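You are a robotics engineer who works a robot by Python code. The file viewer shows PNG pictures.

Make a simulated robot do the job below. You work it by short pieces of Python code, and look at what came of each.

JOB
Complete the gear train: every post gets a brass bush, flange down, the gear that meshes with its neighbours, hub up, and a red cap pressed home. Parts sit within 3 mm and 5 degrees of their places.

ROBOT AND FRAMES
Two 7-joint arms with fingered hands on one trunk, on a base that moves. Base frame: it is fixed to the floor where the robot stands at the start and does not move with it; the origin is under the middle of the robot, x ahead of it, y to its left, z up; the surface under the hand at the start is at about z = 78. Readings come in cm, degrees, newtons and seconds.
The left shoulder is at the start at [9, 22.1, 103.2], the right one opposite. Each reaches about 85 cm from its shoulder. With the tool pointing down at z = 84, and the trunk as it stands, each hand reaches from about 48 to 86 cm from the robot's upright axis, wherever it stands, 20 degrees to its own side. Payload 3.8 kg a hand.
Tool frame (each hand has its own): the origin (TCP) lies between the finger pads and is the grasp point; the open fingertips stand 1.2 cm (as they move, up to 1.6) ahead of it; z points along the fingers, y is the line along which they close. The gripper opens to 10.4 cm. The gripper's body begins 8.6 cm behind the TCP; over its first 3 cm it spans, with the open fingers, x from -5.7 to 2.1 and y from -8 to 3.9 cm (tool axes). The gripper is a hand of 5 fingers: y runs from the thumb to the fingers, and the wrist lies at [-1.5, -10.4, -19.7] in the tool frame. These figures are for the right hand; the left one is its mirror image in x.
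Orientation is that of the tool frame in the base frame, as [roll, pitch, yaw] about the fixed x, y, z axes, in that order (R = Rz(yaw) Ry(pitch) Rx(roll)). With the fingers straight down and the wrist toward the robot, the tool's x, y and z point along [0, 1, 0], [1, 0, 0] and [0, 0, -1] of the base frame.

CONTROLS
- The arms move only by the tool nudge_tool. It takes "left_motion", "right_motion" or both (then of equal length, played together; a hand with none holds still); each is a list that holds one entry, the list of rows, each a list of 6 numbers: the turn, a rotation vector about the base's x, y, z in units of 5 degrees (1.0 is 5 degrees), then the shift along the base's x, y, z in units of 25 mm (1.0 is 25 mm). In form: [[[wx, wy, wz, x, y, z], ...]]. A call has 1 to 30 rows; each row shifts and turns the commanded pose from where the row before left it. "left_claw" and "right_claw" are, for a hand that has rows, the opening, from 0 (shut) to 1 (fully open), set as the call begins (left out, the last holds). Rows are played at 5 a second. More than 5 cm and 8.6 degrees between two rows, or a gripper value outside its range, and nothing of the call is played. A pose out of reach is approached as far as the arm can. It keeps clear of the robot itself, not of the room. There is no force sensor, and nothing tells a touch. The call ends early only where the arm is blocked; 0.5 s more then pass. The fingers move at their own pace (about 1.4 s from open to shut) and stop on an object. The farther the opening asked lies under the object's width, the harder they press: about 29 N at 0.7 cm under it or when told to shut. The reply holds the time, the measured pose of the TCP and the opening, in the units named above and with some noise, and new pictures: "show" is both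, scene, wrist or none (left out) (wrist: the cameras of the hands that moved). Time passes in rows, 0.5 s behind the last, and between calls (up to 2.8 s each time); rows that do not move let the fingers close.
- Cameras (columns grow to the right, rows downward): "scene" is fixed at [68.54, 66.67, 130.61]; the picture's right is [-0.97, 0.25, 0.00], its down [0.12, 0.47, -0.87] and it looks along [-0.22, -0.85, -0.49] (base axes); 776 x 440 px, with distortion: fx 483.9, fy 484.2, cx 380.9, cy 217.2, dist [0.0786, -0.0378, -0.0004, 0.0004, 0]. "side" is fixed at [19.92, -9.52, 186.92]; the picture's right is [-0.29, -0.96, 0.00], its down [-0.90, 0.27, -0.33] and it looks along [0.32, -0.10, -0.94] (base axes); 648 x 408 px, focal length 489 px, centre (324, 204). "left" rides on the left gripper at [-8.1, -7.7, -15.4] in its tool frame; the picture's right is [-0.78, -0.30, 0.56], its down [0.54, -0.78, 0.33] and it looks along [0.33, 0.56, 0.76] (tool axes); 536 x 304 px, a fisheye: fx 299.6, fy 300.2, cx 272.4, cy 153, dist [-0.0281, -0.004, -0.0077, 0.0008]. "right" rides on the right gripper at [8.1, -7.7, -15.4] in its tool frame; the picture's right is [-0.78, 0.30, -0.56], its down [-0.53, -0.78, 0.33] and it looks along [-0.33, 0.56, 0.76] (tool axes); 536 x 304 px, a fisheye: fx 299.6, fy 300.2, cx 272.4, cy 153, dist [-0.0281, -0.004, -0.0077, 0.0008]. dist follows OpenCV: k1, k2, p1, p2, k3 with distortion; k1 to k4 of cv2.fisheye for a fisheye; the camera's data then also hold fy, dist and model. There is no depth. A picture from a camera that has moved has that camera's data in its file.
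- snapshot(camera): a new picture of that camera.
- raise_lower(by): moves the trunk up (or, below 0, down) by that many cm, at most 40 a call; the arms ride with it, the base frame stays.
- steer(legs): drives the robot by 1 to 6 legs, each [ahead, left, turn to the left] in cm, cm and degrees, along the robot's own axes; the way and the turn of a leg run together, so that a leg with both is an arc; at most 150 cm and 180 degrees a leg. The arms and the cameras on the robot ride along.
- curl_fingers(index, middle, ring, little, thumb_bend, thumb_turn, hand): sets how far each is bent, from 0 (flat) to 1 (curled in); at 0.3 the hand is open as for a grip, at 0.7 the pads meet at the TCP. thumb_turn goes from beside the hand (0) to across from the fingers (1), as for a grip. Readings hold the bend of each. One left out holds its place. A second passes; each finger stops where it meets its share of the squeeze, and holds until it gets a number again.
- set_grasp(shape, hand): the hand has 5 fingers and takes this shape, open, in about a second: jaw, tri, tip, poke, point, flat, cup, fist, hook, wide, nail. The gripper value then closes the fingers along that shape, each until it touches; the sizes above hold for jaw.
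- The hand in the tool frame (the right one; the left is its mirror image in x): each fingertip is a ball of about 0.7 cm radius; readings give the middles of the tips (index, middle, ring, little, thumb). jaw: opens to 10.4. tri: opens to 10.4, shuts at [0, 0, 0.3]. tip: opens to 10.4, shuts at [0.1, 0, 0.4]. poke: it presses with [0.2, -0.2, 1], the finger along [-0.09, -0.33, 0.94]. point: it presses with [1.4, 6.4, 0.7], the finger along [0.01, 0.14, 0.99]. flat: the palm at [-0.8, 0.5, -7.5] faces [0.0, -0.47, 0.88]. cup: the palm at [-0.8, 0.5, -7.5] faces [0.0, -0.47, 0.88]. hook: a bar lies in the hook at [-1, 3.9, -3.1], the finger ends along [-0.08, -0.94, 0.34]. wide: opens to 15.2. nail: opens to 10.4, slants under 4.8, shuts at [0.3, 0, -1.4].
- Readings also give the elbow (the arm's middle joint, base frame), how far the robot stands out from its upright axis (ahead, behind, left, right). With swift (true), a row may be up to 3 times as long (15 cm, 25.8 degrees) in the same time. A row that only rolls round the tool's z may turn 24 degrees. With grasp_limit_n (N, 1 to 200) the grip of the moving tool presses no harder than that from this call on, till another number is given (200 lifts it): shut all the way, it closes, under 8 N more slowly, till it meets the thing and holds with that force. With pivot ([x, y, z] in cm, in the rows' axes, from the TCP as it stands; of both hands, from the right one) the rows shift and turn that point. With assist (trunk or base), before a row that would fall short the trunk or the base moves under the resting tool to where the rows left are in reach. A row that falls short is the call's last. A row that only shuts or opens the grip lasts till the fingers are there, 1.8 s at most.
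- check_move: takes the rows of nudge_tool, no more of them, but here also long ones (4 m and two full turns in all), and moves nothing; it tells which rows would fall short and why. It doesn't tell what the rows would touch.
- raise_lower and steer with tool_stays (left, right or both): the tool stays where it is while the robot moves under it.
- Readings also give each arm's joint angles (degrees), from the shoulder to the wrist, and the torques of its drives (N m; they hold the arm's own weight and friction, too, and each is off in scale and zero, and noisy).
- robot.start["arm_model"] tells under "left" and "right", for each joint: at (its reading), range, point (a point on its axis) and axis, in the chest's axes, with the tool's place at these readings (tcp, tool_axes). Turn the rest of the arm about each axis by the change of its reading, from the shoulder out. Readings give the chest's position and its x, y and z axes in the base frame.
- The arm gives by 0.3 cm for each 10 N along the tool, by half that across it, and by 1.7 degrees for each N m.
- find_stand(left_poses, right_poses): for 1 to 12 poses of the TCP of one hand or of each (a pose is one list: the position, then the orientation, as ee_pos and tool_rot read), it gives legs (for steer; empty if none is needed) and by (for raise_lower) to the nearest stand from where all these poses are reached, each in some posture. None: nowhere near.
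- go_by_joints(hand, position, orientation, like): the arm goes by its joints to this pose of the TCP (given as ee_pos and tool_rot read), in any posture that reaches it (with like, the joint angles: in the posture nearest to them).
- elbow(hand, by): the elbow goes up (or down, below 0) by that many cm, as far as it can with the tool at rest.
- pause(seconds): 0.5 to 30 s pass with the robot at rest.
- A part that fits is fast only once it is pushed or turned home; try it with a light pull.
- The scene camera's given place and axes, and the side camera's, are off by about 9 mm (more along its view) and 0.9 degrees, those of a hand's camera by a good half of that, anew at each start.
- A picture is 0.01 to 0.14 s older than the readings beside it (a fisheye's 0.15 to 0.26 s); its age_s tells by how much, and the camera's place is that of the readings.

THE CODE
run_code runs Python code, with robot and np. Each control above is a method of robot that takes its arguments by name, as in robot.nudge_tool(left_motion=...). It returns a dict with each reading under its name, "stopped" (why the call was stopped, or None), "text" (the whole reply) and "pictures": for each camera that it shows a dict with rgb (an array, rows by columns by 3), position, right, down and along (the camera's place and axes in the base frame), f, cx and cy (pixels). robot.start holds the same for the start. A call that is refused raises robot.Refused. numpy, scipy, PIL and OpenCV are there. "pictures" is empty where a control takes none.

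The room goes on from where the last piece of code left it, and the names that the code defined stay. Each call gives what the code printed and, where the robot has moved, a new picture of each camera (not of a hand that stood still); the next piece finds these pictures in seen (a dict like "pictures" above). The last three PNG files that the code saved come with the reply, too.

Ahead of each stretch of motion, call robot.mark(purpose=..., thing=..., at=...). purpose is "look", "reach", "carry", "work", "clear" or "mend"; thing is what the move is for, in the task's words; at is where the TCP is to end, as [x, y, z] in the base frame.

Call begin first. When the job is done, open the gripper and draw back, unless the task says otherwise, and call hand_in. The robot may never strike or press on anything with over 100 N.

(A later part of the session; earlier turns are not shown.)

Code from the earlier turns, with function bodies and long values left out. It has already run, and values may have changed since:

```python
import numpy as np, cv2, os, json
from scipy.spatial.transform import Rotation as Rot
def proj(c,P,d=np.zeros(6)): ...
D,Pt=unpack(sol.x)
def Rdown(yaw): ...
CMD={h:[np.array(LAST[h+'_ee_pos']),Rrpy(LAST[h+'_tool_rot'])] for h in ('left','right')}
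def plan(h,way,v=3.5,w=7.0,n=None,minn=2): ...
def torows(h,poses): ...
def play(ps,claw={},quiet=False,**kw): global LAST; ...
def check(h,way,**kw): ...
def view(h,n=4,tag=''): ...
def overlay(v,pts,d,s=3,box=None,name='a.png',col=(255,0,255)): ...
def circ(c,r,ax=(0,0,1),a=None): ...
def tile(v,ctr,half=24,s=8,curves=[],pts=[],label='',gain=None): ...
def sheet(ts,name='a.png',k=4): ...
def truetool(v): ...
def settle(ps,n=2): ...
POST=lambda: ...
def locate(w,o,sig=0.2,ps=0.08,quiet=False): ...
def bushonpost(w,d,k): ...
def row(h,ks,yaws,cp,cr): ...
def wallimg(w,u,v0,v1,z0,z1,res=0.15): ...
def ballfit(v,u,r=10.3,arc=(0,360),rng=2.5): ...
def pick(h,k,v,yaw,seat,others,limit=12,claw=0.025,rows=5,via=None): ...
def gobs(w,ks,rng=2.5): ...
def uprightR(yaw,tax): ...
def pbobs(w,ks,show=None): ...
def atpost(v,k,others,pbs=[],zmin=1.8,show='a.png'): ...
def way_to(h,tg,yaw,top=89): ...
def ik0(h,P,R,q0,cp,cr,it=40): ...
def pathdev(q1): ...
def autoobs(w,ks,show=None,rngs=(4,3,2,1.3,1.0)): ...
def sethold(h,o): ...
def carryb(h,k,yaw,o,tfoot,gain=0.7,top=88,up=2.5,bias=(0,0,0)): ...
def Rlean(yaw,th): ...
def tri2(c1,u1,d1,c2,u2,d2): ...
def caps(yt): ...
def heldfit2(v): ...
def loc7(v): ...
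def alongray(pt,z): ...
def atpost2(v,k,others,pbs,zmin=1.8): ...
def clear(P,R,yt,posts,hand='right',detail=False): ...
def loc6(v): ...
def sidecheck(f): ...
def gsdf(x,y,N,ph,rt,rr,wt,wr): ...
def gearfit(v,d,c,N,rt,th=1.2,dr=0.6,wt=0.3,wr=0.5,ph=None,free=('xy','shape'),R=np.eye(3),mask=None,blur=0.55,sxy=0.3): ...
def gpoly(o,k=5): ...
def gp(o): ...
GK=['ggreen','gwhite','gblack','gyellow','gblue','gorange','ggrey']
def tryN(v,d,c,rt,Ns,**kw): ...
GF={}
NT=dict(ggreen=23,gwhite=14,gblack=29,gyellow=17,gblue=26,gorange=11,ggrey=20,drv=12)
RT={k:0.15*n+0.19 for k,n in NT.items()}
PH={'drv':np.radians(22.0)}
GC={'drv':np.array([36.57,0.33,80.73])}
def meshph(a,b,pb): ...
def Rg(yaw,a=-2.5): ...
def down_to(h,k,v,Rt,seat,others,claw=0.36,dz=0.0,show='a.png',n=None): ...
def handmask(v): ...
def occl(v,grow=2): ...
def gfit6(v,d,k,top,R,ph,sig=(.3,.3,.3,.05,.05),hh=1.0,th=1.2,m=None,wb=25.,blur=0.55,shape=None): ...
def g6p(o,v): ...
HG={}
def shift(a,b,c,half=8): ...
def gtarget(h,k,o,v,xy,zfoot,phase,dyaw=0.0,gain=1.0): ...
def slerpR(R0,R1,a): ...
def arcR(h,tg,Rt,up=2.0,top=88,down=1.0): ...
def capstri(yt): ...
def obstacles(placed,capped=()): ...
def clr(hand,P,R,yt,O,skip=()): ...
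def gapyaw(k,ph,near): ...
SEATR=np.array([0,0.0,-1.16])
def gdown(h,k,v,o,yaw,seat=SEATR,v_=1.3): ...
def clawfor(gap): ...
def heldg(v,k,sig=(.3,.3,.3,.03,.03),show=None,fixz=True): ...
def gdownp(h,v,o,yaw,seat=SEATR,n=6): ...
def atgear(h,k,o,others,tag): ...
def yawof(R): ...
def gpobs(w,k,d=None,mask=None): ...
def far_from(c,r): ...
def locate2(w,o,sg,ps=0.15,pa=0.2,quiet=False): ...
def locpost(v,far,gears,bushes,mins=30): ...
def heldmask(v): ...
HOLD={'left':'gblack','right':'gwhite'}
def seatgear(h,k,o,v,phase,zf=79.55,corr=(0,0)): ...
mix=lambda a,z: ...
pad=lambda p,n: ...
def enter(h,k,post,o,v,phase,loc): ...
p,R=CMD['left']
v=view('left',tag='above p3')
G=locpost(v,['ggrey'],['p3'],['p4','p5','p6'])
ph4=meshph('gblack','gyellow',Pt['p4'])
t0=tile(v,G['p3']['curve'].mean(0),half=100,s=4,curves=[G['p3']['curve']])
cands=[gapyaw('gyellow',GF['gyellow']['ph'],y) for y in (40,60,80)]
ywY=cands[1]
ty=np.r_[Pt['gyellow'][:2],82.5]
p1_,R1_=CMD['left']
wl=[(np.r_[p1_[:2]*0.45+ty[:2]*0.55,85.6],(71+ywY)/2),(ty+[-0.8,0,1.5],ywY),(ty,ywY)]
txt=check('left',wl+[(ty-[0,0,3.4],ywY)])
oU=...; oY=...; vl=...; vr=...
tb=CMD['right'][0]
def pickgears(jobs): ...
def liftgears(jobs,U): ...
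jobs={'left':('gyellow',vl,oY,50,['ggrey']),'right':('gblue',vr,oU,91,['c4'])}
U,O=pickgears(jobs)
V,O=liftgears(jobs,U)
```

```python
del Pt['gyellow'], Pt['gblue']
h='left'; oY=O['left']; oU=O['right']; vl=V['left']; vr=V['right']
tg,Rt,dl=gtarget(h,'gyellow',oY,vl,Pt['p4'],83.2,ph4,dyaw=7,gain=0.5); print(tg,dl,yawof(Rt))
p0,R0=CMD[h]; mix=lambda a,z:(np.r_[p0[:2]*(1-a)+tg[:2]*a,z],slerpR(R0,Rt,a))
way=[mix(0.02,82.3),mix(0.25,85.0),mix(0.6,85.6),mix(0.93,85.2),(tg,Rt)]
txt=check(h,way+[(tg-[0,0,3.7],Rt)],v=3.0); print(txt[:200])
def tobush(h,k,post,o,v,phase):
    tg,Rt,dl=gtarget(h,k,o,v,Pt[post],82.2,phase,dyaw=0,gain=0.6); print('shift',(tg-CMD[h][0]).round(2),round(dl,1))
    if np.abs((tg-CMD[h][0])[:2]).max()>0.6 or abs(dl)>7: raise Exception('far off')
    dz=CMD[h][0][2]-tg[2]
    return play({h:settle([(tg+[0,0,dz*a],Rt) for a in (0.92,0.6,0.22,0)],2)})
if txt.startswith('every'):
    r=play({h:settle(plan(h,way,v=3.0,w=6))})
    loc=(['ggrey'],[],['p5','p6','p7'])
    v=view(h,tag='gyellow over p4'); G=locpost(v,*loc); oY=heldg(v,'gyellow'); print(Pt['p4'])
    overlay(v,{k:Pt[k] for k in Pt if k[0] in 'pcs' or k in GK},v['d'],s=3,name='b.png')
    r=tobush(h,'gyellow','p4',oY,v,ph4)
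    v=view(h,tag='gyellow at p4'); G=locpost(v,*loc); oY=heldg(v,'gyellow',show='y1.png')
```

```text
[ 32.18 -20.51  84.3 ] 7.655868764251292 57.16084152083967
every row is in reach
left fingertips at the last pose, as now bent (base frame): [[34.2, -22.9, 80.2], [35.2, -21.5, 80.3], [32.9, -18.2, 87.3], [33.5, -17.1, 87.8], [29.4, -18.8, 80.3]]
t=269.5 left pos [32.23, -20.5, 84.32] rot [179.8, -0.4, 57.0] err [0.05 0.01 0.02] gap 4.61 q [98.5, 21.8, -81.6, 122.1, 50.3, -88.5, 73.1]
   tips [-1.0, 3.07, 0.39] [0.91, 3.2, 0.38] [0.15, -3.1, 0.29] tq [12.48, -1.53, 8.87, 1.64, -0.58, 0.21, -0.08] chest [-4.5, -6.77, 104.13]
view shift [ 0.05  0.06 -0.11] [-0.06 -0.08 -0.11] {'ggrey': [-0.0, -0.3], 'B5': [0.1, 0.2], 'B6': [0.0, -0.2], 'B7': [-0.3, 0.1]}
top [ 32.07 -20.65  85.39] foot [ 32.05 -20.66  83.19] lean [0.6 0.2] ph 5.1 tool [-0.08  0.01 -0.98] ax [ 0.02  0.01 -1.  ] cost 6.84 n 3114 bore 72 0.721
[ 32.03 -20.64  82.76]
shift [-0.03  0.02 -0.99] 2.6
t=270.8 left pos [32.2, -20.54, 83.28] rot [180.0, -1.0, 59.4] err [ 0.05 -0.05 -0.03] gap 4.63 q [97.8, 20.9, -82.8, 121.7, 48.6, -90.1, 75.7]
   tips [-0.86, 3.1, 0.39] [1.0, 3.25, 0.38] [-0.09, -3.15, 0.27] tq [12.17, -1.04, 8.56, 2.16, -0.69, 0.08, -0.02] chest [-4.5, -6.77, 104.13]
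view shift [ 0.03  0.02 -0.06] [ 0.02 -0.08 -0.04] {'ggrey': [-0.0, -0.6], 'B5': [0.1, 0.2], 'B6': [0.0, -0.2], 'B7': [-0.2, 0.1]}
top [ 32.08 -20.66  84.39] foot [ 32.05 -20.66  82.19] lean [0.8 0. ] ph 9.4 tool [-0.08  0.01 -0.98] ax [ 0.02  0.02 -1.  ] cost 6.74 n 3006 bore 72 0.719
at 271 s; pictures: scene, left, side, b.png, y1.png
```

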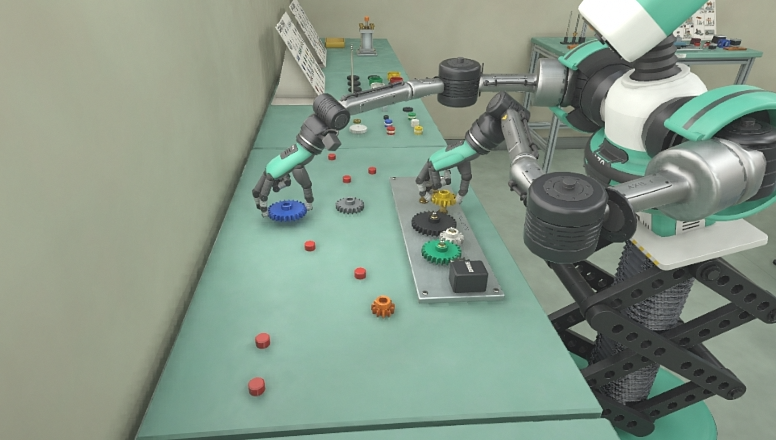

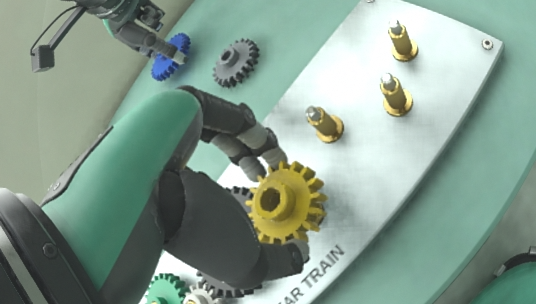

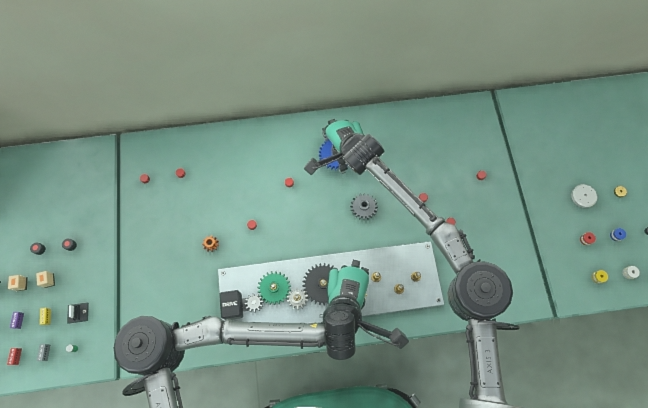

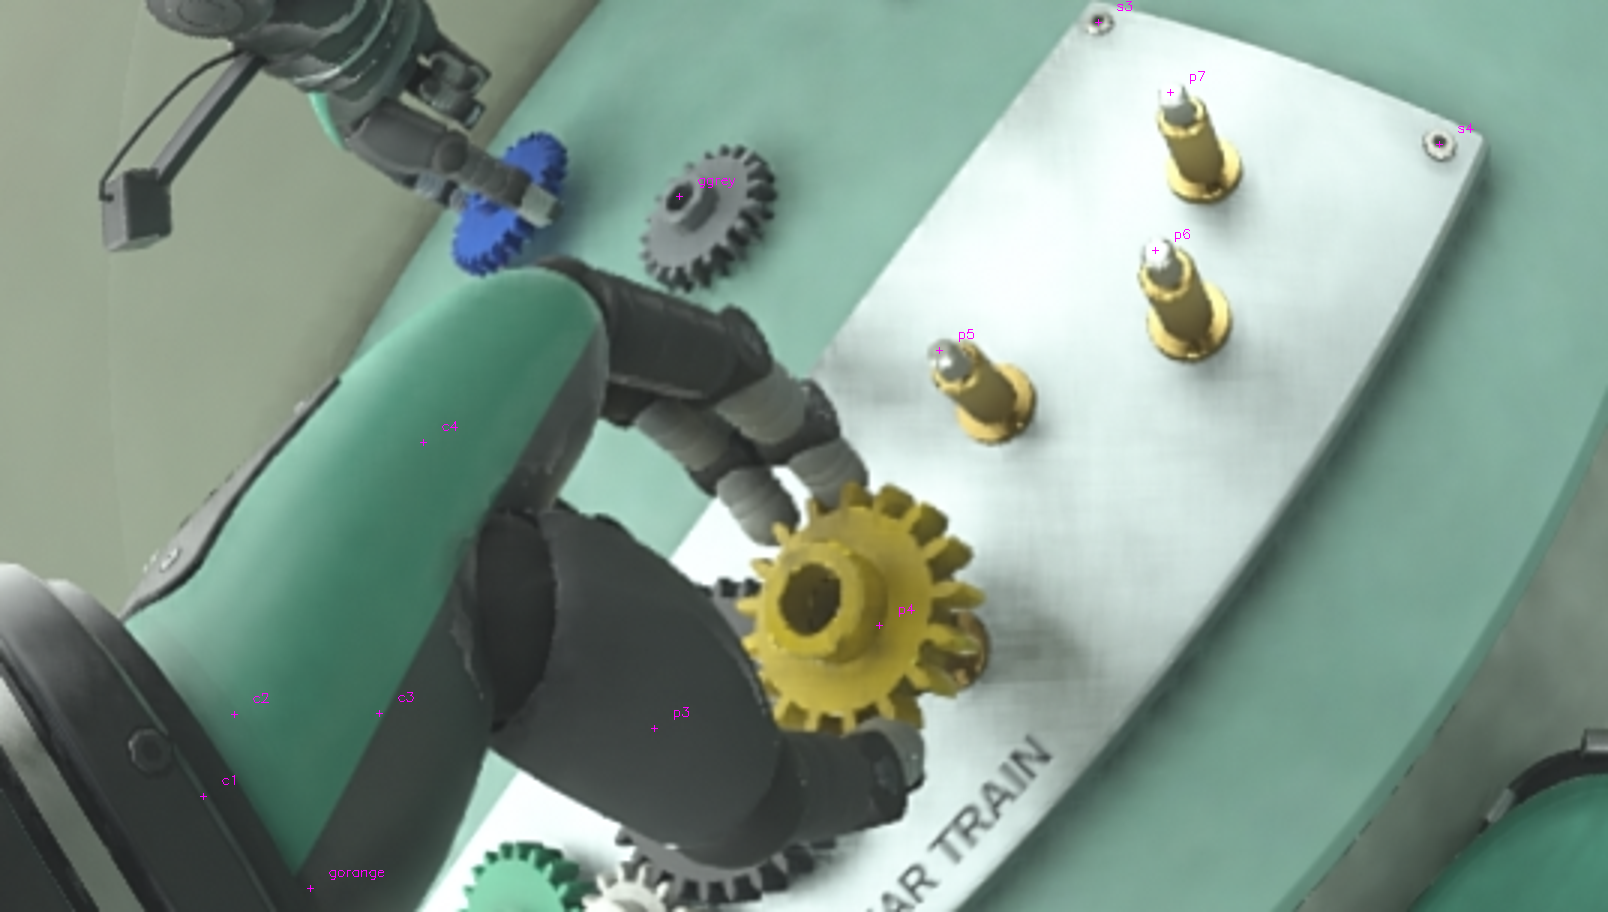

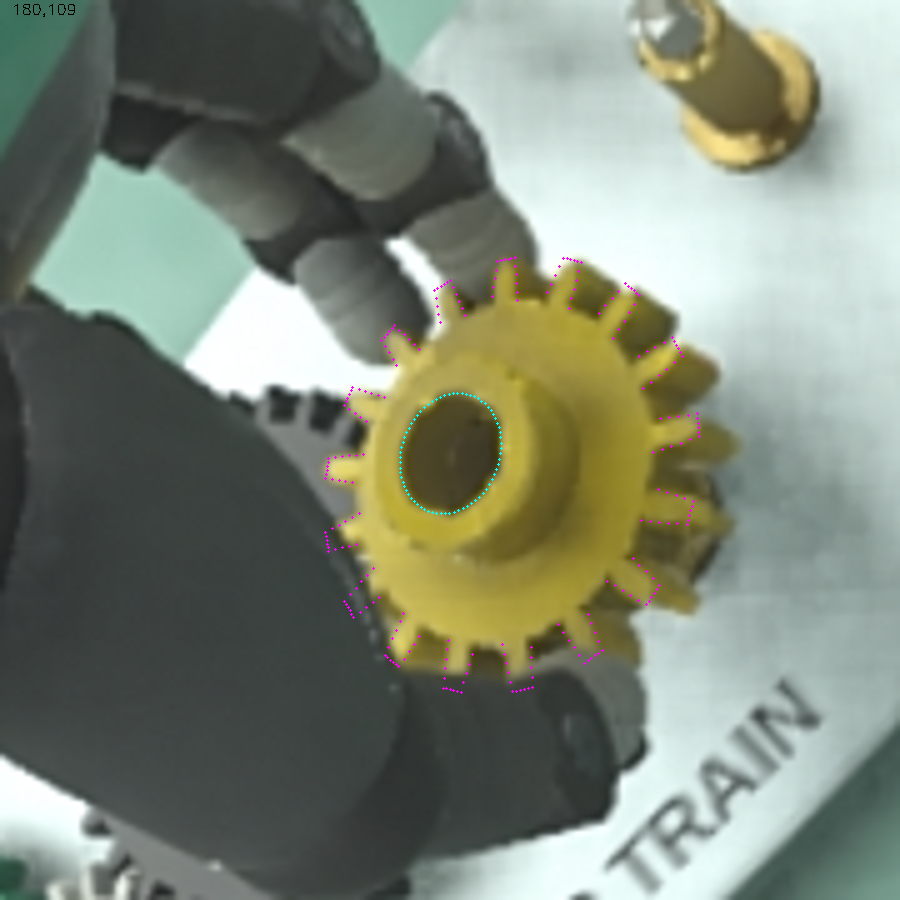

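```python
def relevel(h,ax):
    t,Rb,ph=HG[h]; ax=np.array(ax,float); Q=Rot.align_vectors([ax/np.linalg.norm(ax)],[Rb[:,2]])[0].as_matrix(); HG[h]=(t,Q@Rb,ph)
relevel(h,[0.008,0.01,-1]); oY=heldg(v,'gyellow',sig=(.1,.1,.1,1e-3,1e-3))
v1,oY,ok=enter(h,'gyellow','p4',oY,v,ph4,loc); print(ok)
ts=[tile(v1,[275,200],half=90,s=5,curves=[oY['curve'],proj(v1,circ(Pt['p4'],0.3),v1['d'])])]
if ok:
    r=seatgear(h,'gyellow',oY,v1,ph4,zf=79.62)
    v2=view(h,tag='gyellow seated'); G=locpost(v2,*loc); oY=heldg(v2,'gyellow',sig=(.1,.1,.1,.02,.02))
    ts.append(tile(v2,[275,200],half=90,s=5,curves=[oY['curve']]))
sheet(ts,'y2.png')
```

```text
top [ 32.07 -20.67  84.39] foot [ 32.07 -20.65  82.19] lean [ 0.1 -0.5] ph 9.5 tool [-0.09  0.01 -0.98] ax [ 0.01  0.01 -1.  ] cost 6.76 n 2990 bore 72 0.717
shift [-0.03  0.01 -0.89] -1.8
t=272.6 left pos [32.0, -20.49, 82.37] rot [179.4, -0.6, 58.1] err [-0.12 -0.01 -0.05] gap 4.65 q [96.6, 21.9, -83.8, 122.6, 46.8, -88.1, 75.0]
   tips [-0.86, 3.1, 0.39] [1.0, 3.25, 0.38] [-0.09, -3.15, 0.27] tq [12.61, -1.89, 8.62, 2.56, -0.64, -0.09, -0.02] chest [-4.49, -6.78, 104.13]
view shift [ 0.05  0.01 -0.06] [ 0.01 -0.06 -0.08] {'ggrey': [-0.0, -0.4], 'B5': [0.1, 0.3], 'B6': [-0.0, -0.3], 'B7': [-0.1, 0.1]}
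top [ 31.96 -20.59  83.43] foot [ 31.97 -20.6   81.23] lean [-0.1  0.3] ph 8.2 tool [-0.08  0.01 -0.98] ax [ 0.01  0.01 -1.  ] cost 6.62 n 3000 bore 66 0.737
dtq [ 0.4 -0.8  0.1  0.4  0.  -0.2  0. ] moved 0.01
True
turn -0.47937119574114123 down 1.6132591113619839
t=274.4 left pos [31.96, -20.45, 80.85] rot [179.3, -0.5, 57.4] err [-0.16  0.03  0.04] gap 4.56 q [95.8, 22.3, -86.0, 122.4, 44.9, -86.0, 75.3]
   tips [-0.89, 3.05, 0.44] [0.93, 3.22, 0.45] [0.03, -3.11, 0.31] tq [11.61, -1.86, 7.58, 2.48, -0.28, -0.07, -0.04] chest [-4.53, -6.76, 104.19]
view shift [ 0.12 -0.02 -0.04] [ 0.05 -0.05 -0.08] {'ggrey': [0.0, -0.5], 'B5': [0.1, 0.3], 'B6': [-0.0, -0.2], 'B7': [-0.1, 0.1]}
top [ 31.94 -20.62  81.91] foot [ 31.95 -20.65  79.71] lean [-0.3  0.9] ph 6.5 tool [-0.11 -0.04 -0.98] ax [ 0.02  0.   -1.  ] cost 6.27 n 3040 bore 58 0.768
at 274 s; pictures: scene, left, side, y2.png
```

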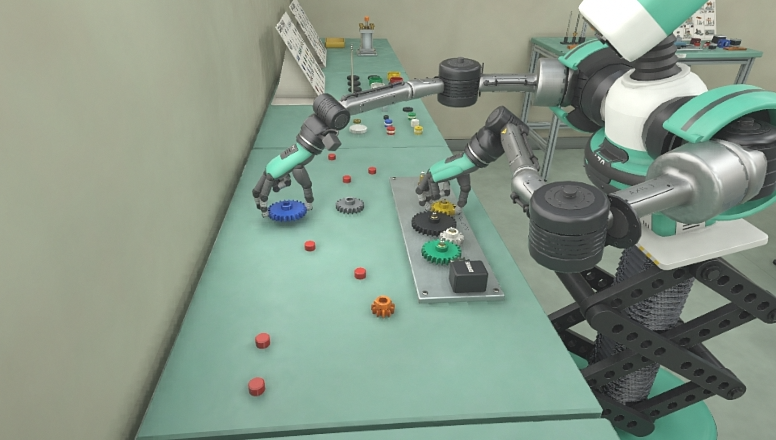

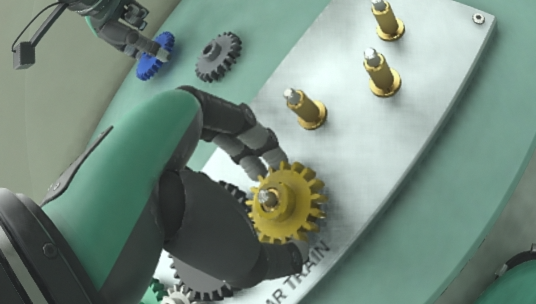

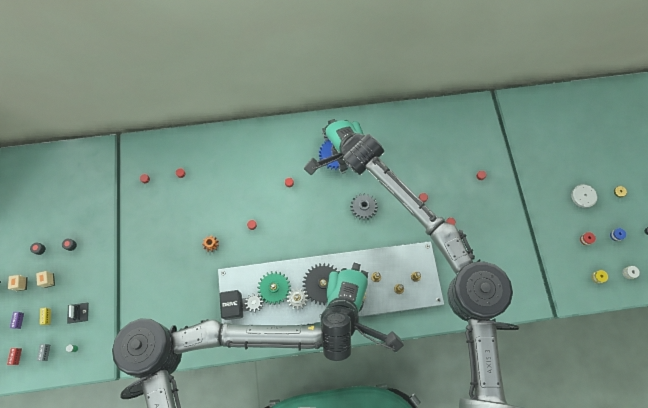

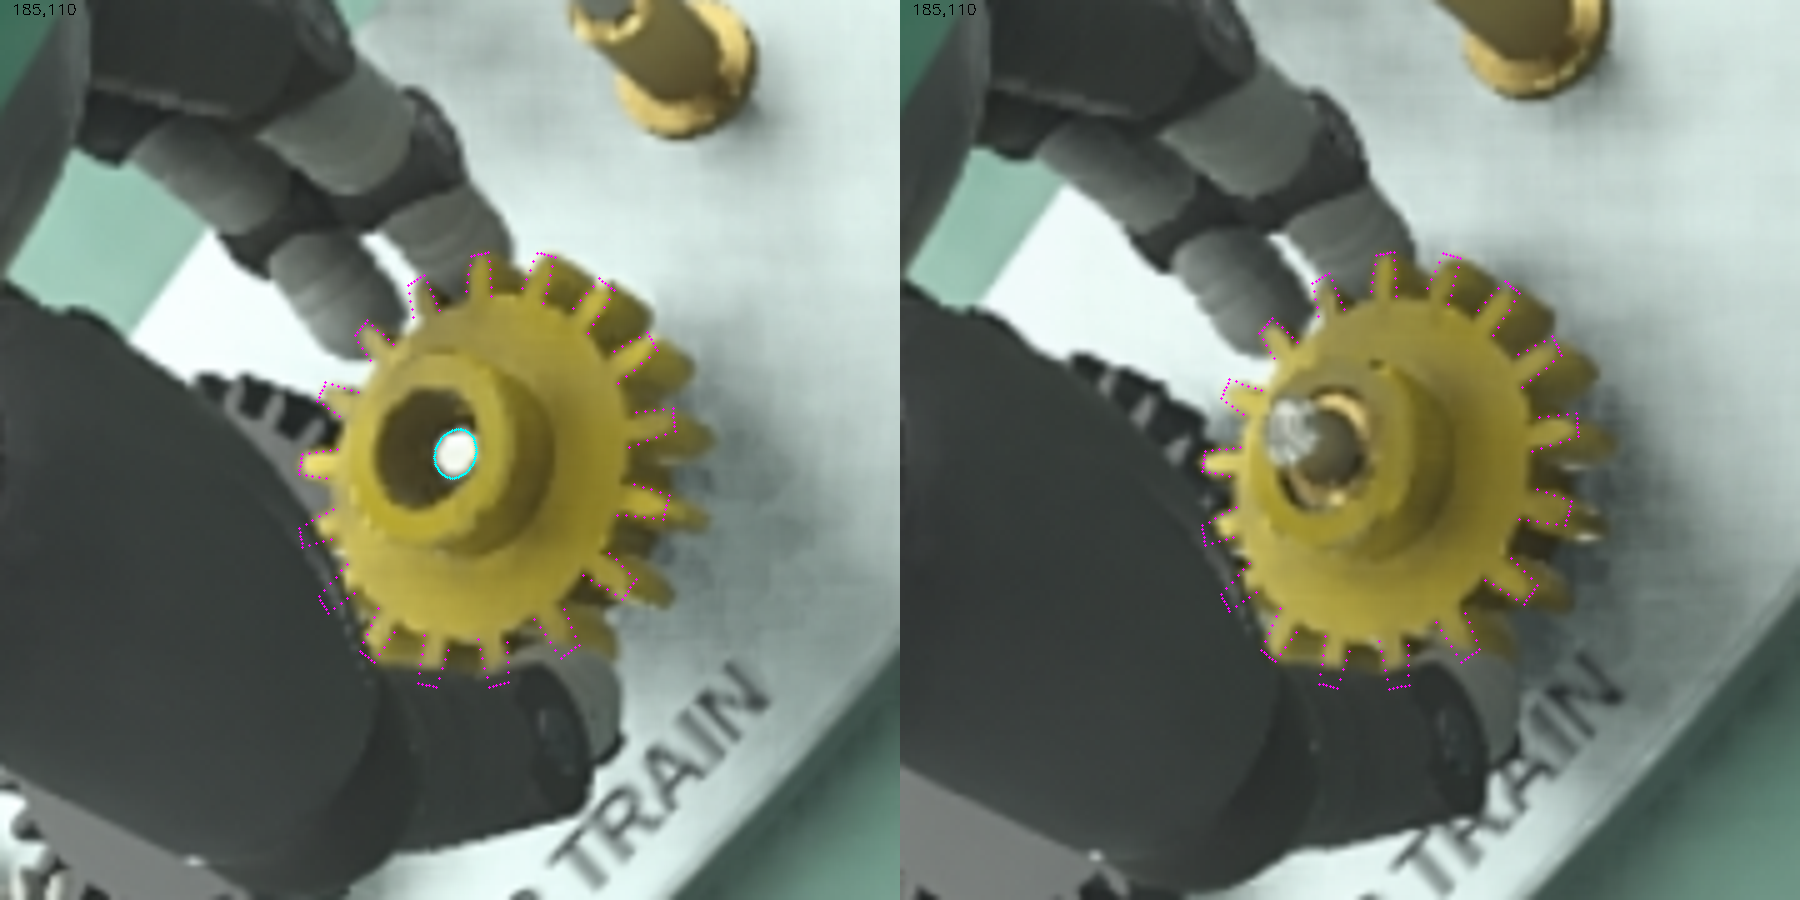

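```python
robot.mark(purpose='clear',thing='yellow gear',at=[32.1,-20.5,85.0])
p,R=CMD['left']
r=play({'left':[(p+[0,0,z],R) for z in (0,0.05,0.5,1.6,3.0,4.2)]},{'left':clawfor(5.8)},quiet=True)
HOLD['left']=None; GC['gyellow']=np.r_[Pt['p4'][:2],80.8]
v=view('left',tag='above p4'); G=locpost(v,['ggrey'],['p4'],['p5','p6','p7']); PH['gyellow']=G['p4']['ph']
sheet([tile(v,G['p4']['curve'].mean(0),half=70,s=5,curves=[G['p4']['curve']])],'y3.png')
ph5=meshph('gyellow','gblue',Pt['p5']); GC['gblue']=np.r_[Pt['p5'][:2],80.8]; PH['gblue']=ph5
ph6=meshph('gblue','gorange',Pt['p6']); del GC['gblue']; print(np.degrees([ph5,ph6]))
print('orange place yaws',[round(gapyaw('gorange',ph6,y),1) for y in (20,52,85)])
O_=obstacles(['p1','p2','p3','p4','p5'])
for z in (80.8,81.3,81.8,82.1):
    for yt in (2.2,2.55):
        print(z,yt,' '.join(f"{y}:{clr('left',np.r_[Pt['p6'][:2],z],Rdown(y),yt,O_,skip=('p6',))[0]:5.2f}" for y in range(20,95,5)))
```

```text
view shift [-0.   -0.03 -0.22] [-0.02 -0.05 -0.04] {'ggrey': [-0.2, -0.3], 'G4': [0.0, -0.3], 'B5': [0.1, 0.5], 'B6': [0.0, -0.1], 'B7': [-0.1, 0.1]}
p4 N 17 c [ 32.03 -20.61  80.8 ] ph 6.1 rt 2.74 rr 2.15 wt 0.27 wr 0.40 cost 7.07 n 3207
[12.6   8.69]
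orange place yaws [np.float64(33.2), np.float64(66.0), np.float64(98.7)]
80.8 2.2 20: 0.01 25:-0.17 30:-0.27 35:-0.29 40:-0.22 45:-0.06 50: 0.15 55:-0.02 60:-0.23 65:-0.43 70:-0.62 75:-0.75 80:-0.75 85:-0.75 90:-0.75
80.8 2.55 20:-0.22 25:-0.42 30:-0.53 35:-0.53 40:-0.41 45:-0.20 50: 0.06 55: 0.08 60:-0.15 65:-0.39 70:-0.62 75:-0.75 80:-0.75 85:-0.75 90:-0.75
81.3 2.2 20: 0.17 25: 0.05 30:-0.03 35:-0.04 40: 0.01 45: 0.13 50: 0.19 55:-0.01 60:-0.21 65:-0.39 70:-0.55 75:-0.60 80:-0.60 85:-0.60 90:-0.60
81.3 2.55 20: 0.01 25:-0.16 30:-0.28 35:-0.27 40:-0.14 45: 0.02 50: 0.23 55: 0.09 60:-0.14 65:-0.36 70:-0.55 75:-0.60 80:-0.60 85:-0.60 90:-0.60
81.8 2.2 20: 0.35 25: 0.17 30: 0.07 35: 0.05 40: 0.13 45: 0.28 50: 0.39 55: 0.22 60: 0.08 65:-0.02 70:-0.09 75:-0.10 80:-0.10 85:-0.10 90:-0.10
81.8 2.55 20: 0.12 25:-0.08 30:-0.19 35:-0.18 40:-0.07 45: 0.14 50: 0.39 55: 0.30 60: 0.13 65:-0.01 70:-0.09 75:-0.10 80:-0.10 85:-0.10 90:-0.10
82.1 2.2 20: 0.44 25: 0.28 30: 0.19 35: 0.17 40: 0.24 45: 0.37 50: 0.57 55: 0.45 60: 0.33 65: 0.25 70: 0.21 75: 0.20 80: 0.20 85: 0.20 90: 0.20
82.1 2.55 20: 0.23 25: 0.06 30:-0.03 35:-0.03 40: 0.07 45: 0.25 50: 0.48 55: 0.51 60: 0.37 65: 0.27 70: 0.21 75: 0.20 80: 0.20 85: 0.20 90: 0.20
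at 277 s; pictures: scene, left, side, y3.png
```

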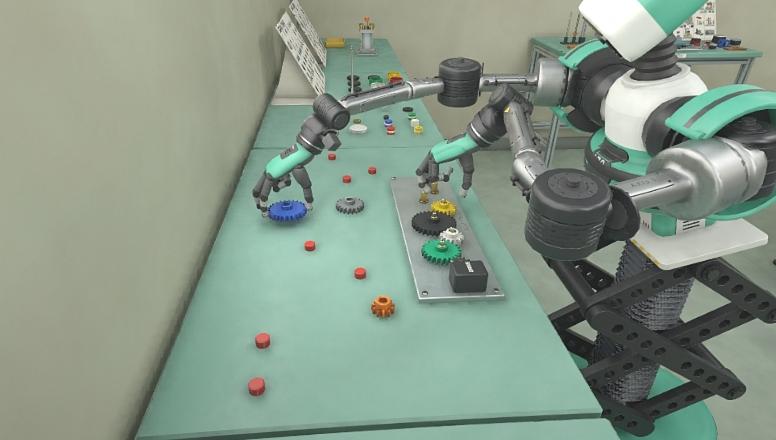

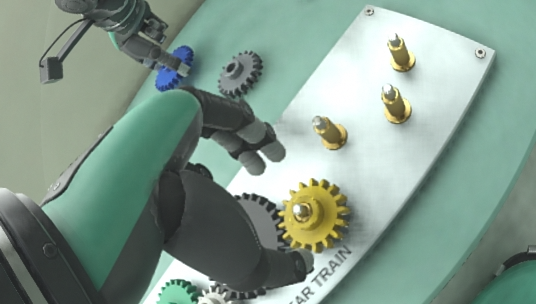

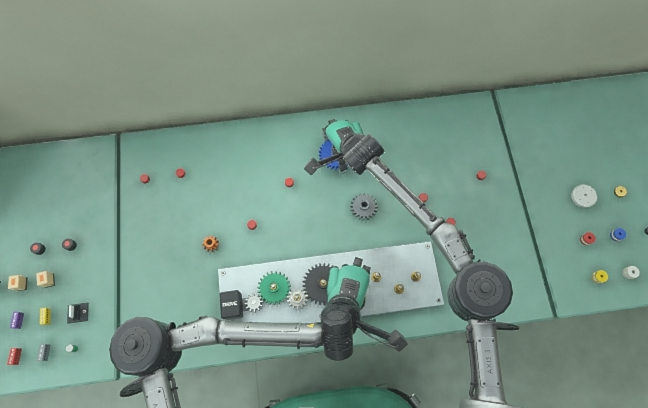

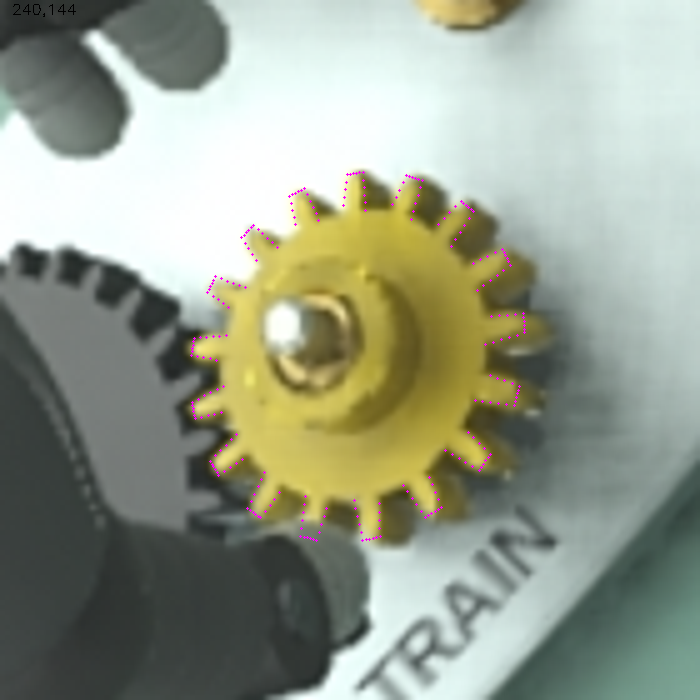

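```python
def both(pl,pr,claw={},chk=True):
    n=max(len(pl),len(pr))
    if chk:
        txt=robot.check_move(left_motion=[torows('left',pad(pl,n))],right_motion=[torows('right',pad(pr,n))])['text']
        if not txt.startswith('every'): raise Exception(txt[:500])
    return play({'left':settle(pad(pl,n)),'right':settle(pad(pr,n))},claw)
h='right'; vr=view(h,tag='gblue waiting'); locate(vr,autoobs(vr,['c4'])); oU=heldg(vr,'gblue')
tgr,Rtr,dl=gtarget(h,'gblue',oU,vr,Pt['p5'],83.25,ph5,dyaw=0,gain=0.5); print(tgr,dl,yawof(Rtr))
p0,R0=CMD[h]; mix=lambda a,z:(np.r_[p0[:2]*(1-a)+tgr[:2]*a,z],slerpR(R0,Rtr,a))
wr=[mix(0.02,82.3),mix(0.25,84.5),mix(0.6,85.5),mix(0.95,85.1),(tgr,Rtr)]
ywO=gapyaw('gorange',GF['gorange']['ph'],70); to=np.r_[Pt['gorange'][:2],82.5]; p1_,R1_=CMD['left']
wl=[(np.r_[p1_[:2]*0.6+to[:2]*0.4,86.3],62),(np.r_[p1_[:2]*0.08+to[:2]*0.92,84.8],ywO),(to,ywO)]
robot.mark(purpose='carry',thing='blue gear',at=[34.3,-26.8,80.7])
r=both(plan('left',wl),plan('right',wr,v=2.8,w=6),{'left':clawfor(4.5)})
v=view(h,tag='gblue over p5'); vl=view('left',tag='over gorange')
overlay(v,{k:Pt[k] for k in Pt if k[0] in 'pcs' or k in GK},D[h],s=3,name='b.png')
```

```text
view shift [ 0.03 -0.04 -0.  ] [-0.    0.03  0.  ] {'c4': [0.0, 0.0]}
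top [ 65.01 -27.12  81.98] foot [ 64.96 -27.08  79.78] lean [ 1.2 -0.8] ph 8.9 tool [ 0.08  0.07 -1.09] ax [-0.01  0.02 -1.  ] cost 5.52 n 4007 bore 72 0.709
[ 34.13 -26.9   84.19] 3.687522135792307 95.04906546545037
t=280.2 left pos [52.54, 6.62, 82.5] rot [180.0, -0.2, 70.0] err [-0.15 -0.01  0.  ] gap 4.67 q [91.8, 63.0, -73.7, 109.4, 62.6, -65.0, 38.3]
   tips [-0.95, 3.06, 0.38] [0.92, 3.0, 0.4] [0.02, -3.09, 0.32] tq [12.77, 0.19, 9.1, 2.16, -0.43, 0.46, 0.0] chest [-4.51, -6.77, 104.13]
t=280.2 right pos [34.28, -27.08, 84.32] rot [179.5, 0.2, 95.0] err [ 0.15 -0.18  0.13] gap 8.03 q [116.4, 66.4, -97.7, 137.5, 60.4, -69.0, 63.5]
   tips [0.87, 4.74, 0.45] [-0.81, 4.53, 0.41] [-0.01, -4.35, 0.43] tq [12.04, -1.29, 9.21, -2.01, -0.41, 0.44, -0.02] chest [-4.51, -6.77, 104.13]
at 280 s; pictures: scene, right, left, side, b.png
```

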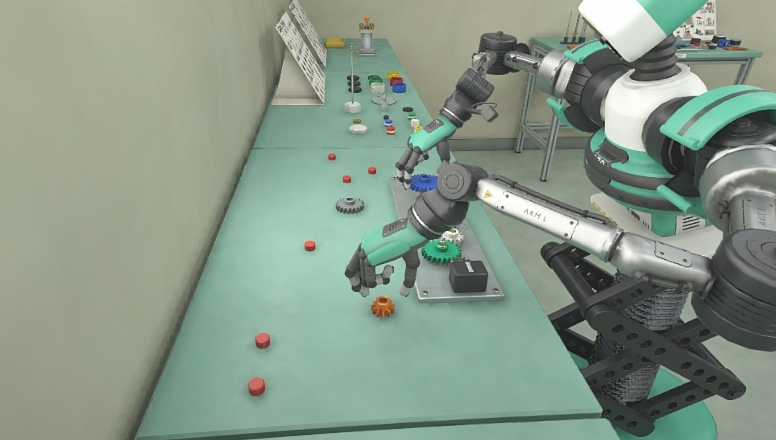

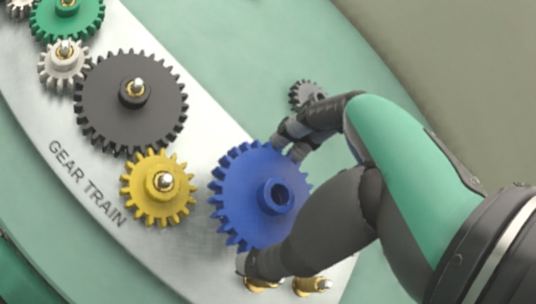

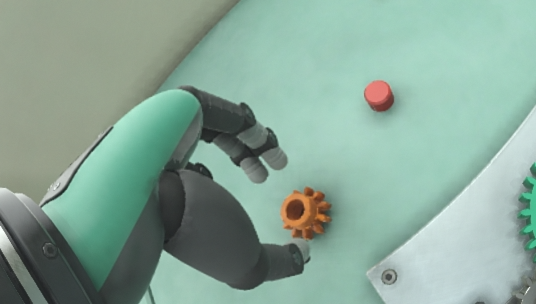

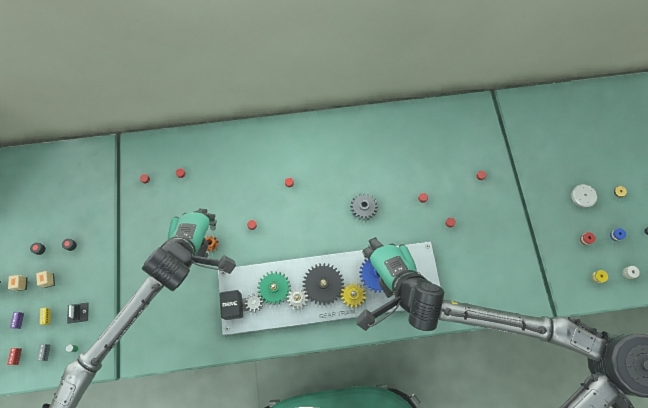

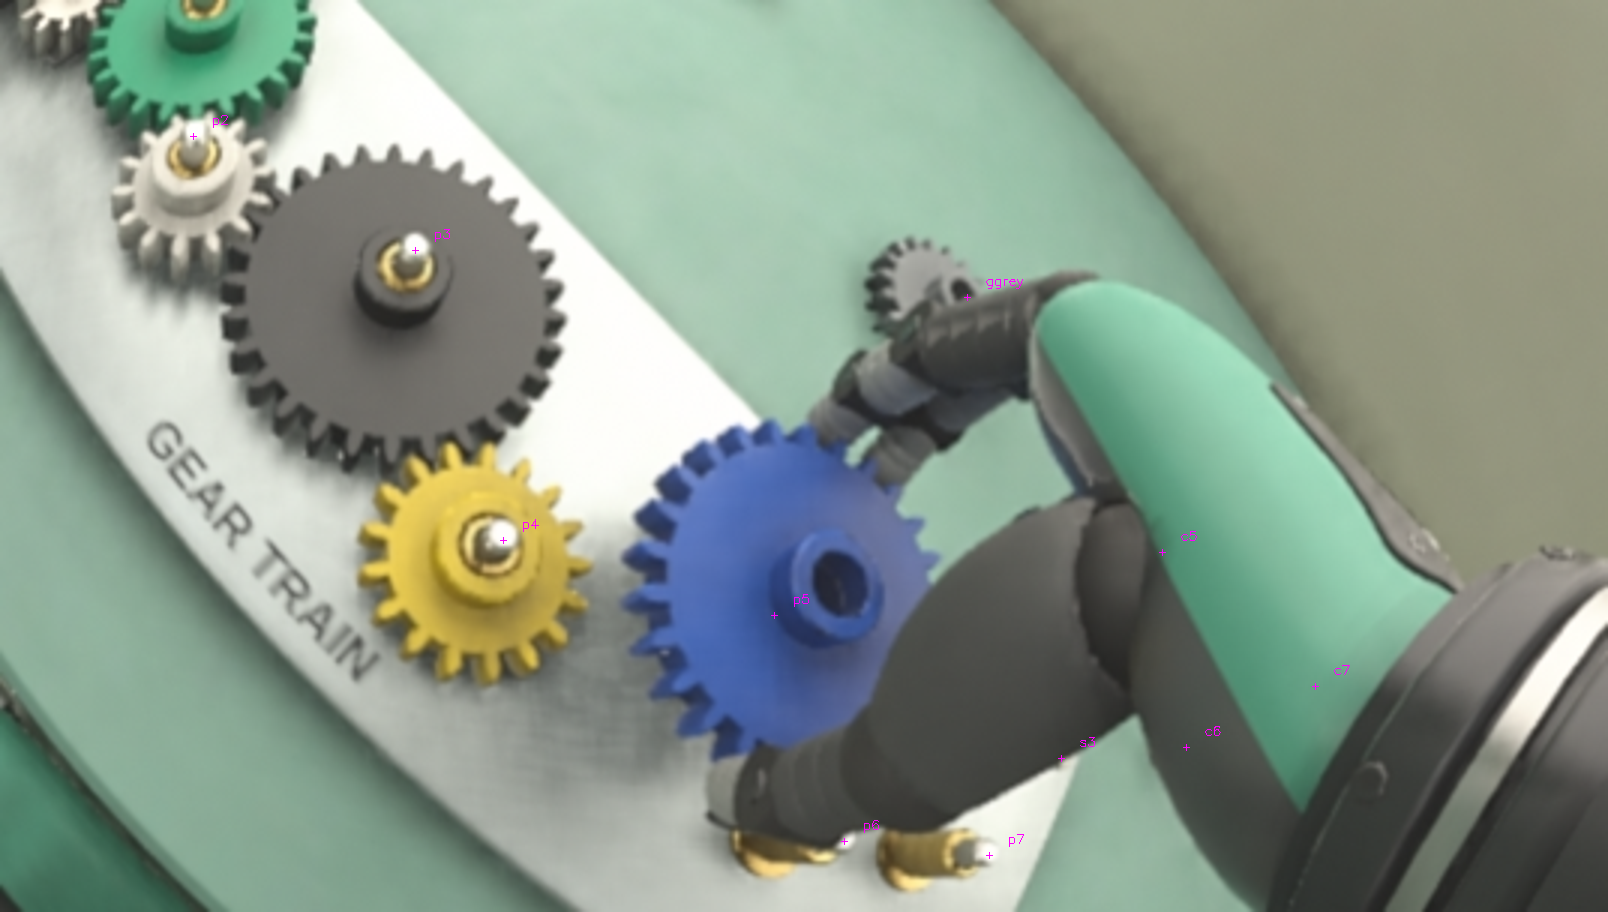

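```python
loc=([],['p3','p4'],['p6','p7'])
G=locpost(v,*loc); oU=heldg(v,'gblue',sig=(.1,.1,.1,.01,.01)); print(Pt['p5'])
PH['gyellow']=G['p4']['ph']; ph5=meshph('gyellow','gblue',Pt['p5']); print(np.degrees(ph5))
r=tobush(h,'gblue','p5',oU,v,ph5)
v=view(h,tag='gblue at p5'); G=locpost(v,*loc); oU=heldg(v,'gblue',sig=(.1,.1,.1,.01,.01))
sheet([tile(v,[225,200],half=100,s=5,curves=[oU['curve'],G['p4']['curve']])],'u1.png')
```

```text
view shift [-0.04 -0.13 -0.07] [ 0.03 -0.06 -0.01] {'G3': [-0.0, -0.2], 'G4': [0.1, 0.2], 'B6': [0.1, 0.2], 'B7': [-0.1, -0.1]}
p3 N 29 c [ 36.29 -15.09  80.8 ] ph 4.5 rt 4.54 rr 3.95 wt 0.27 wr 0.40 cost 6.08 n 5282
p4 N 17 c [ 32.06 -20.6   80.8 ] ph 6.1 rt 2.74 rr 2.15 wt 0.27 wr 0.40 cost 7.38 n 4138
top [ 34.38 -26.81  85.39] foot [ 34.37 -26.8   83.19] lean [ 0.2 -0.3] ph 13.1 tool [ 0.1   0.1  -1.09] ax [-0.01  0.01 -1.  ] cost 6.39 n 4038 bore 72 0.715
[ 34.32 -26.76  82.76]
12.607694219004404
shift [-0.05  0.04 -0.99] -0.5
t=281.5 right pos [34.2, -26.88, 83.32] rot [179.7, 0.7, 94.5] err [ 0.12 -0.02  0.12] gap 8.03 q [115.1, 65.8, -98.5, 137.7, 58.0, -69.2, 65.0]
   tips [0.87, 4.74, 0.45] [-0.81, 4.53, 0.41] [-0.01, -4.35, 0.43] tq [11.77, -0.1, 8.97, -1.33, -0.52, 0.46, 0.01] chest [-4.51, -6.77, 104.13]
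view shift [ 0.08 -0.13 -0.12] [ 0.07 -0.01 -0.04] {'G3': [-0.1, -0.1], 'G4': [0.3, 0.3], 'B6': [-0.1, -0.0], 'B7': [0.0, -0.1]}
p3 N 29 c [ 36.27 -15.1   80.8 ] ph 4.4 rt 4.54 rr 3.95 wt 0.27 wr 0.40 cost 6.01 n 5745
p4 N 17 c [ 32.04 -20.59  80.8 ] ph 7.2 rt 2.74 rr 2.15 wt 0.27 wr 0.40 cost 7.36 n 4452
top [ 34.32 -26.74  84.29] foot [ 34.3  -26.77  82.09] lean [0.5 0.6] ph 12.8 tool [ 0.1   0.11 -1.09] ax [-0.    0.01 -1.  ] cost 6.29 n 4046 bore 72 0.713
at 282 s; pictures: scene, right, side, u1.png
```

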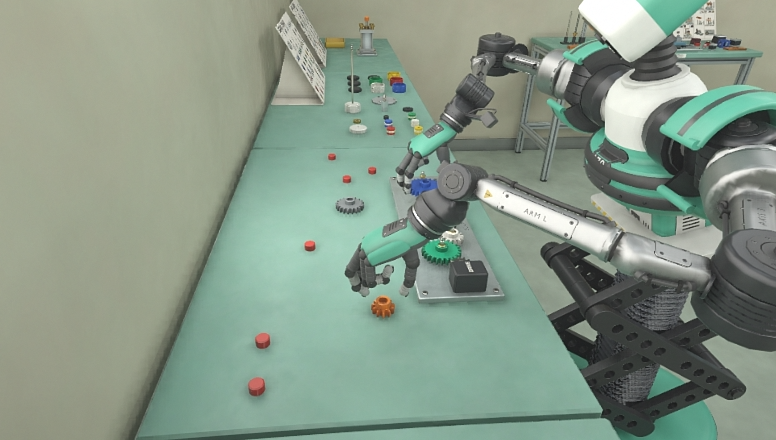

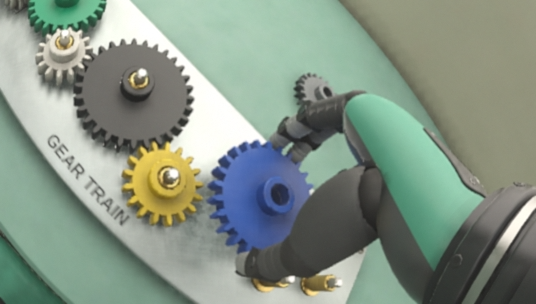

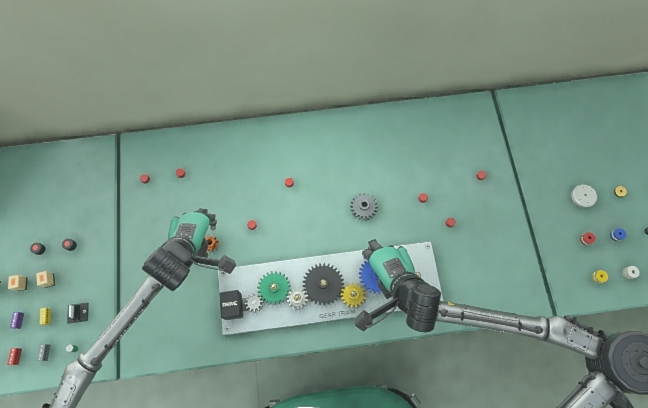

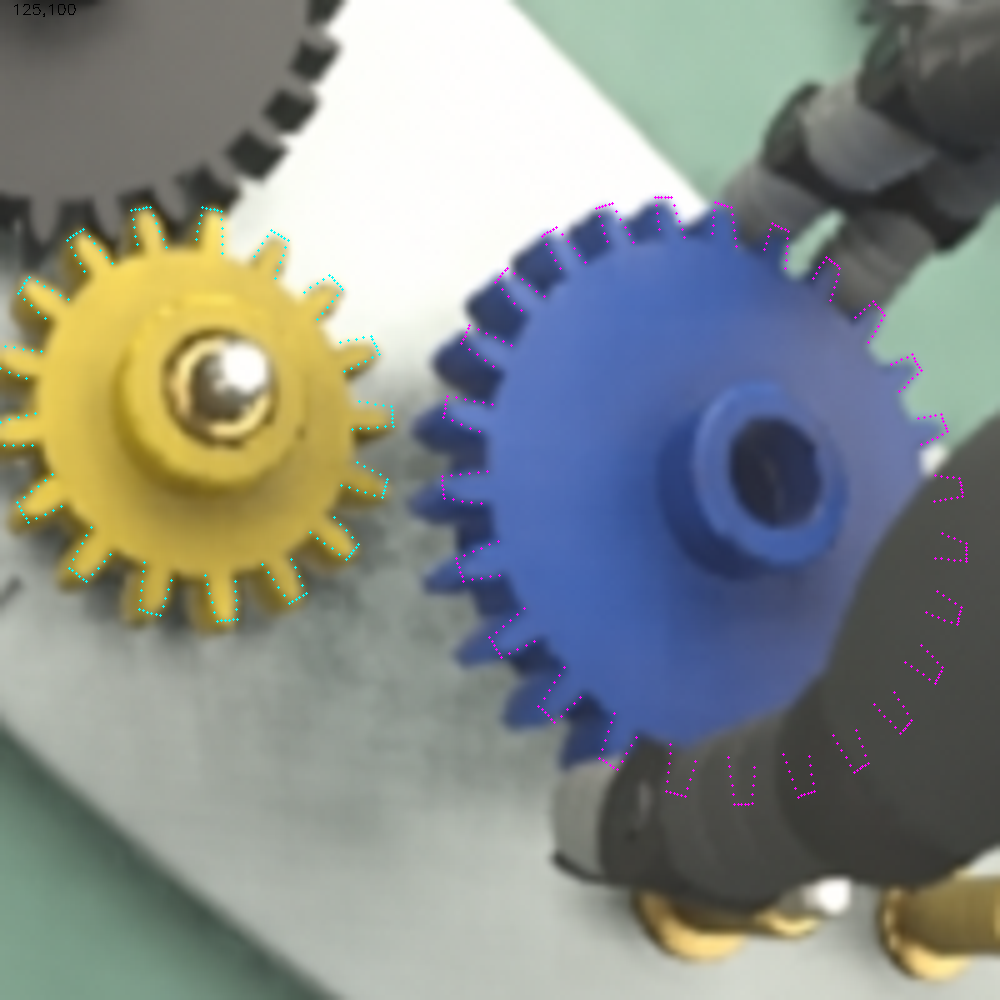

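```python
PH['gyellow']=np.radians(6.5); ph5=meshph('gyellow','gblue',Pt['p5'])
loc=([],['p3','p4'],['p7'])
v1,oU,ok=enter(h,'gblue','p5',oU,v,ph5,loc); print(ok)
ts=[tile(v1,[245,200],half=90,s=5,curves=[oU['curve'],proj(v1,circ(Pt['p5'],0.3),v1['d'])])]
if ok:
    r=seatgear(h,'gblue',oU,v1,ph5,zf=79.6)
    v2=view(h,tag='gblue seated'); G=locpost(v2,*loc); oU=heldg(v2,'gblue',sig=(.1,.1,.1,.02,.02))
    ts.append(tile(v2,[245,200],half=90,s=5,curves=[oU['curve']]))
sheet(ts,'u2.png')
```

```text
shift [ 0.01  0.   -0.79] -0.4
t=282.9 right pos [34.17, -26.99, 82.47] rot [179.0, 0.4, 94.0] err [ 0.08 -0.13  0.06] gap 8.03 q [113.8, 66.1, -99.1, 138.1, 55.5, -68.5, 66.4]
   tips [0.87, 4.74, 0.45] [-0.81, 4.53, 0.41] [-0.01, -4.35, 0.43] tq [11.0, -1.04, 8.95, -1.56, -0.54, 0.48, -0.02] chest [-4.51, -6.77, 104.13]
view shift [-0.01 -0.03 -0.01] [ 0.1  -0.05 -0.15] {'G3': [-0.2, -0.1], 'G4': [0.1, 0.2], 'B7': [-0.0, -0.1]}
p3 N 29 c [ 36.28 -15.14  80.8 ] ph 4.5 rt 4.54 rr 3.95 wt 0.27 wr 0.40 cost 6.03 n 6013
p4 N 17 c [ 32.05 -20.62  80.8 ] ph 7.2 rt 2.74 rr 2.15 wt 0.27 wr 0.40 cost 7.43 n 4615
top [ 34.26 -26.75  83.59] foot [ 34.24 -26.76  81.39] lean [0.4 0.1] ph 12.2 tool [ 0.1   0.1  -1.09] ax [-0.    0.02 -1.  ] cost 6.41 n 4041 bore 63 0.718
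dtq [-0.8 -0.9 -0.  -0.2 -0.   0.  -0. ] moved 0.01
True
turn 0.2051790427301638 down 1.7865653071637837
t=284.8 right pos [34.03, -26.9, 80.72] rot [179.0, 0.4, 94.0] err [-0.06 -0.04  0.1 ] gap 8.03 q [111.5, 65.8, -100.3, 137.9, 52.0, -67.4, 67.6]
   tips [0.87, 4.74, 0.45] [-0.81, 4.53, 0.41] [-0.01, -4.35, 0.43] tq [10.6, -0.66, 8.44, -1.34, -0.48, 0.5, -0.05] chest [-4.51, -6.77, 104.13]
view shift [-0.06 -0.09  0.  ] [ 0.03 -0.01 -0.1 ] {'G3': [-0.1, -0.1], 'G4': [0.1, 0.2], 'B7': [-0.0, -0.0]}
p3 N 29 c [ 36.29 -15.12  80.8 ] ph 4.5 rt 4.54 rr 3.95 wt 0.27 wr 0.40 cost 6.04 n 6783
p4 N 17 c [ 32.05 -20.62  80.8 ] ph 6.2 rt 2.74 rr 2.15 wt 0.27 wr 0.40 cost 7.16 n 4858
top [ 34.38 -26.74  81.86] foot [ 34.41 -26.81  79.66] lean [-0.7  1.8] ph 13.0 tool [ 0.07  0.21 -1.08] ax [ 0.03  0.   -1.  ] cost 6.67 n 4054 bore 51 0.668
at 285 s; pictures: scene, right, side, u2.png
```

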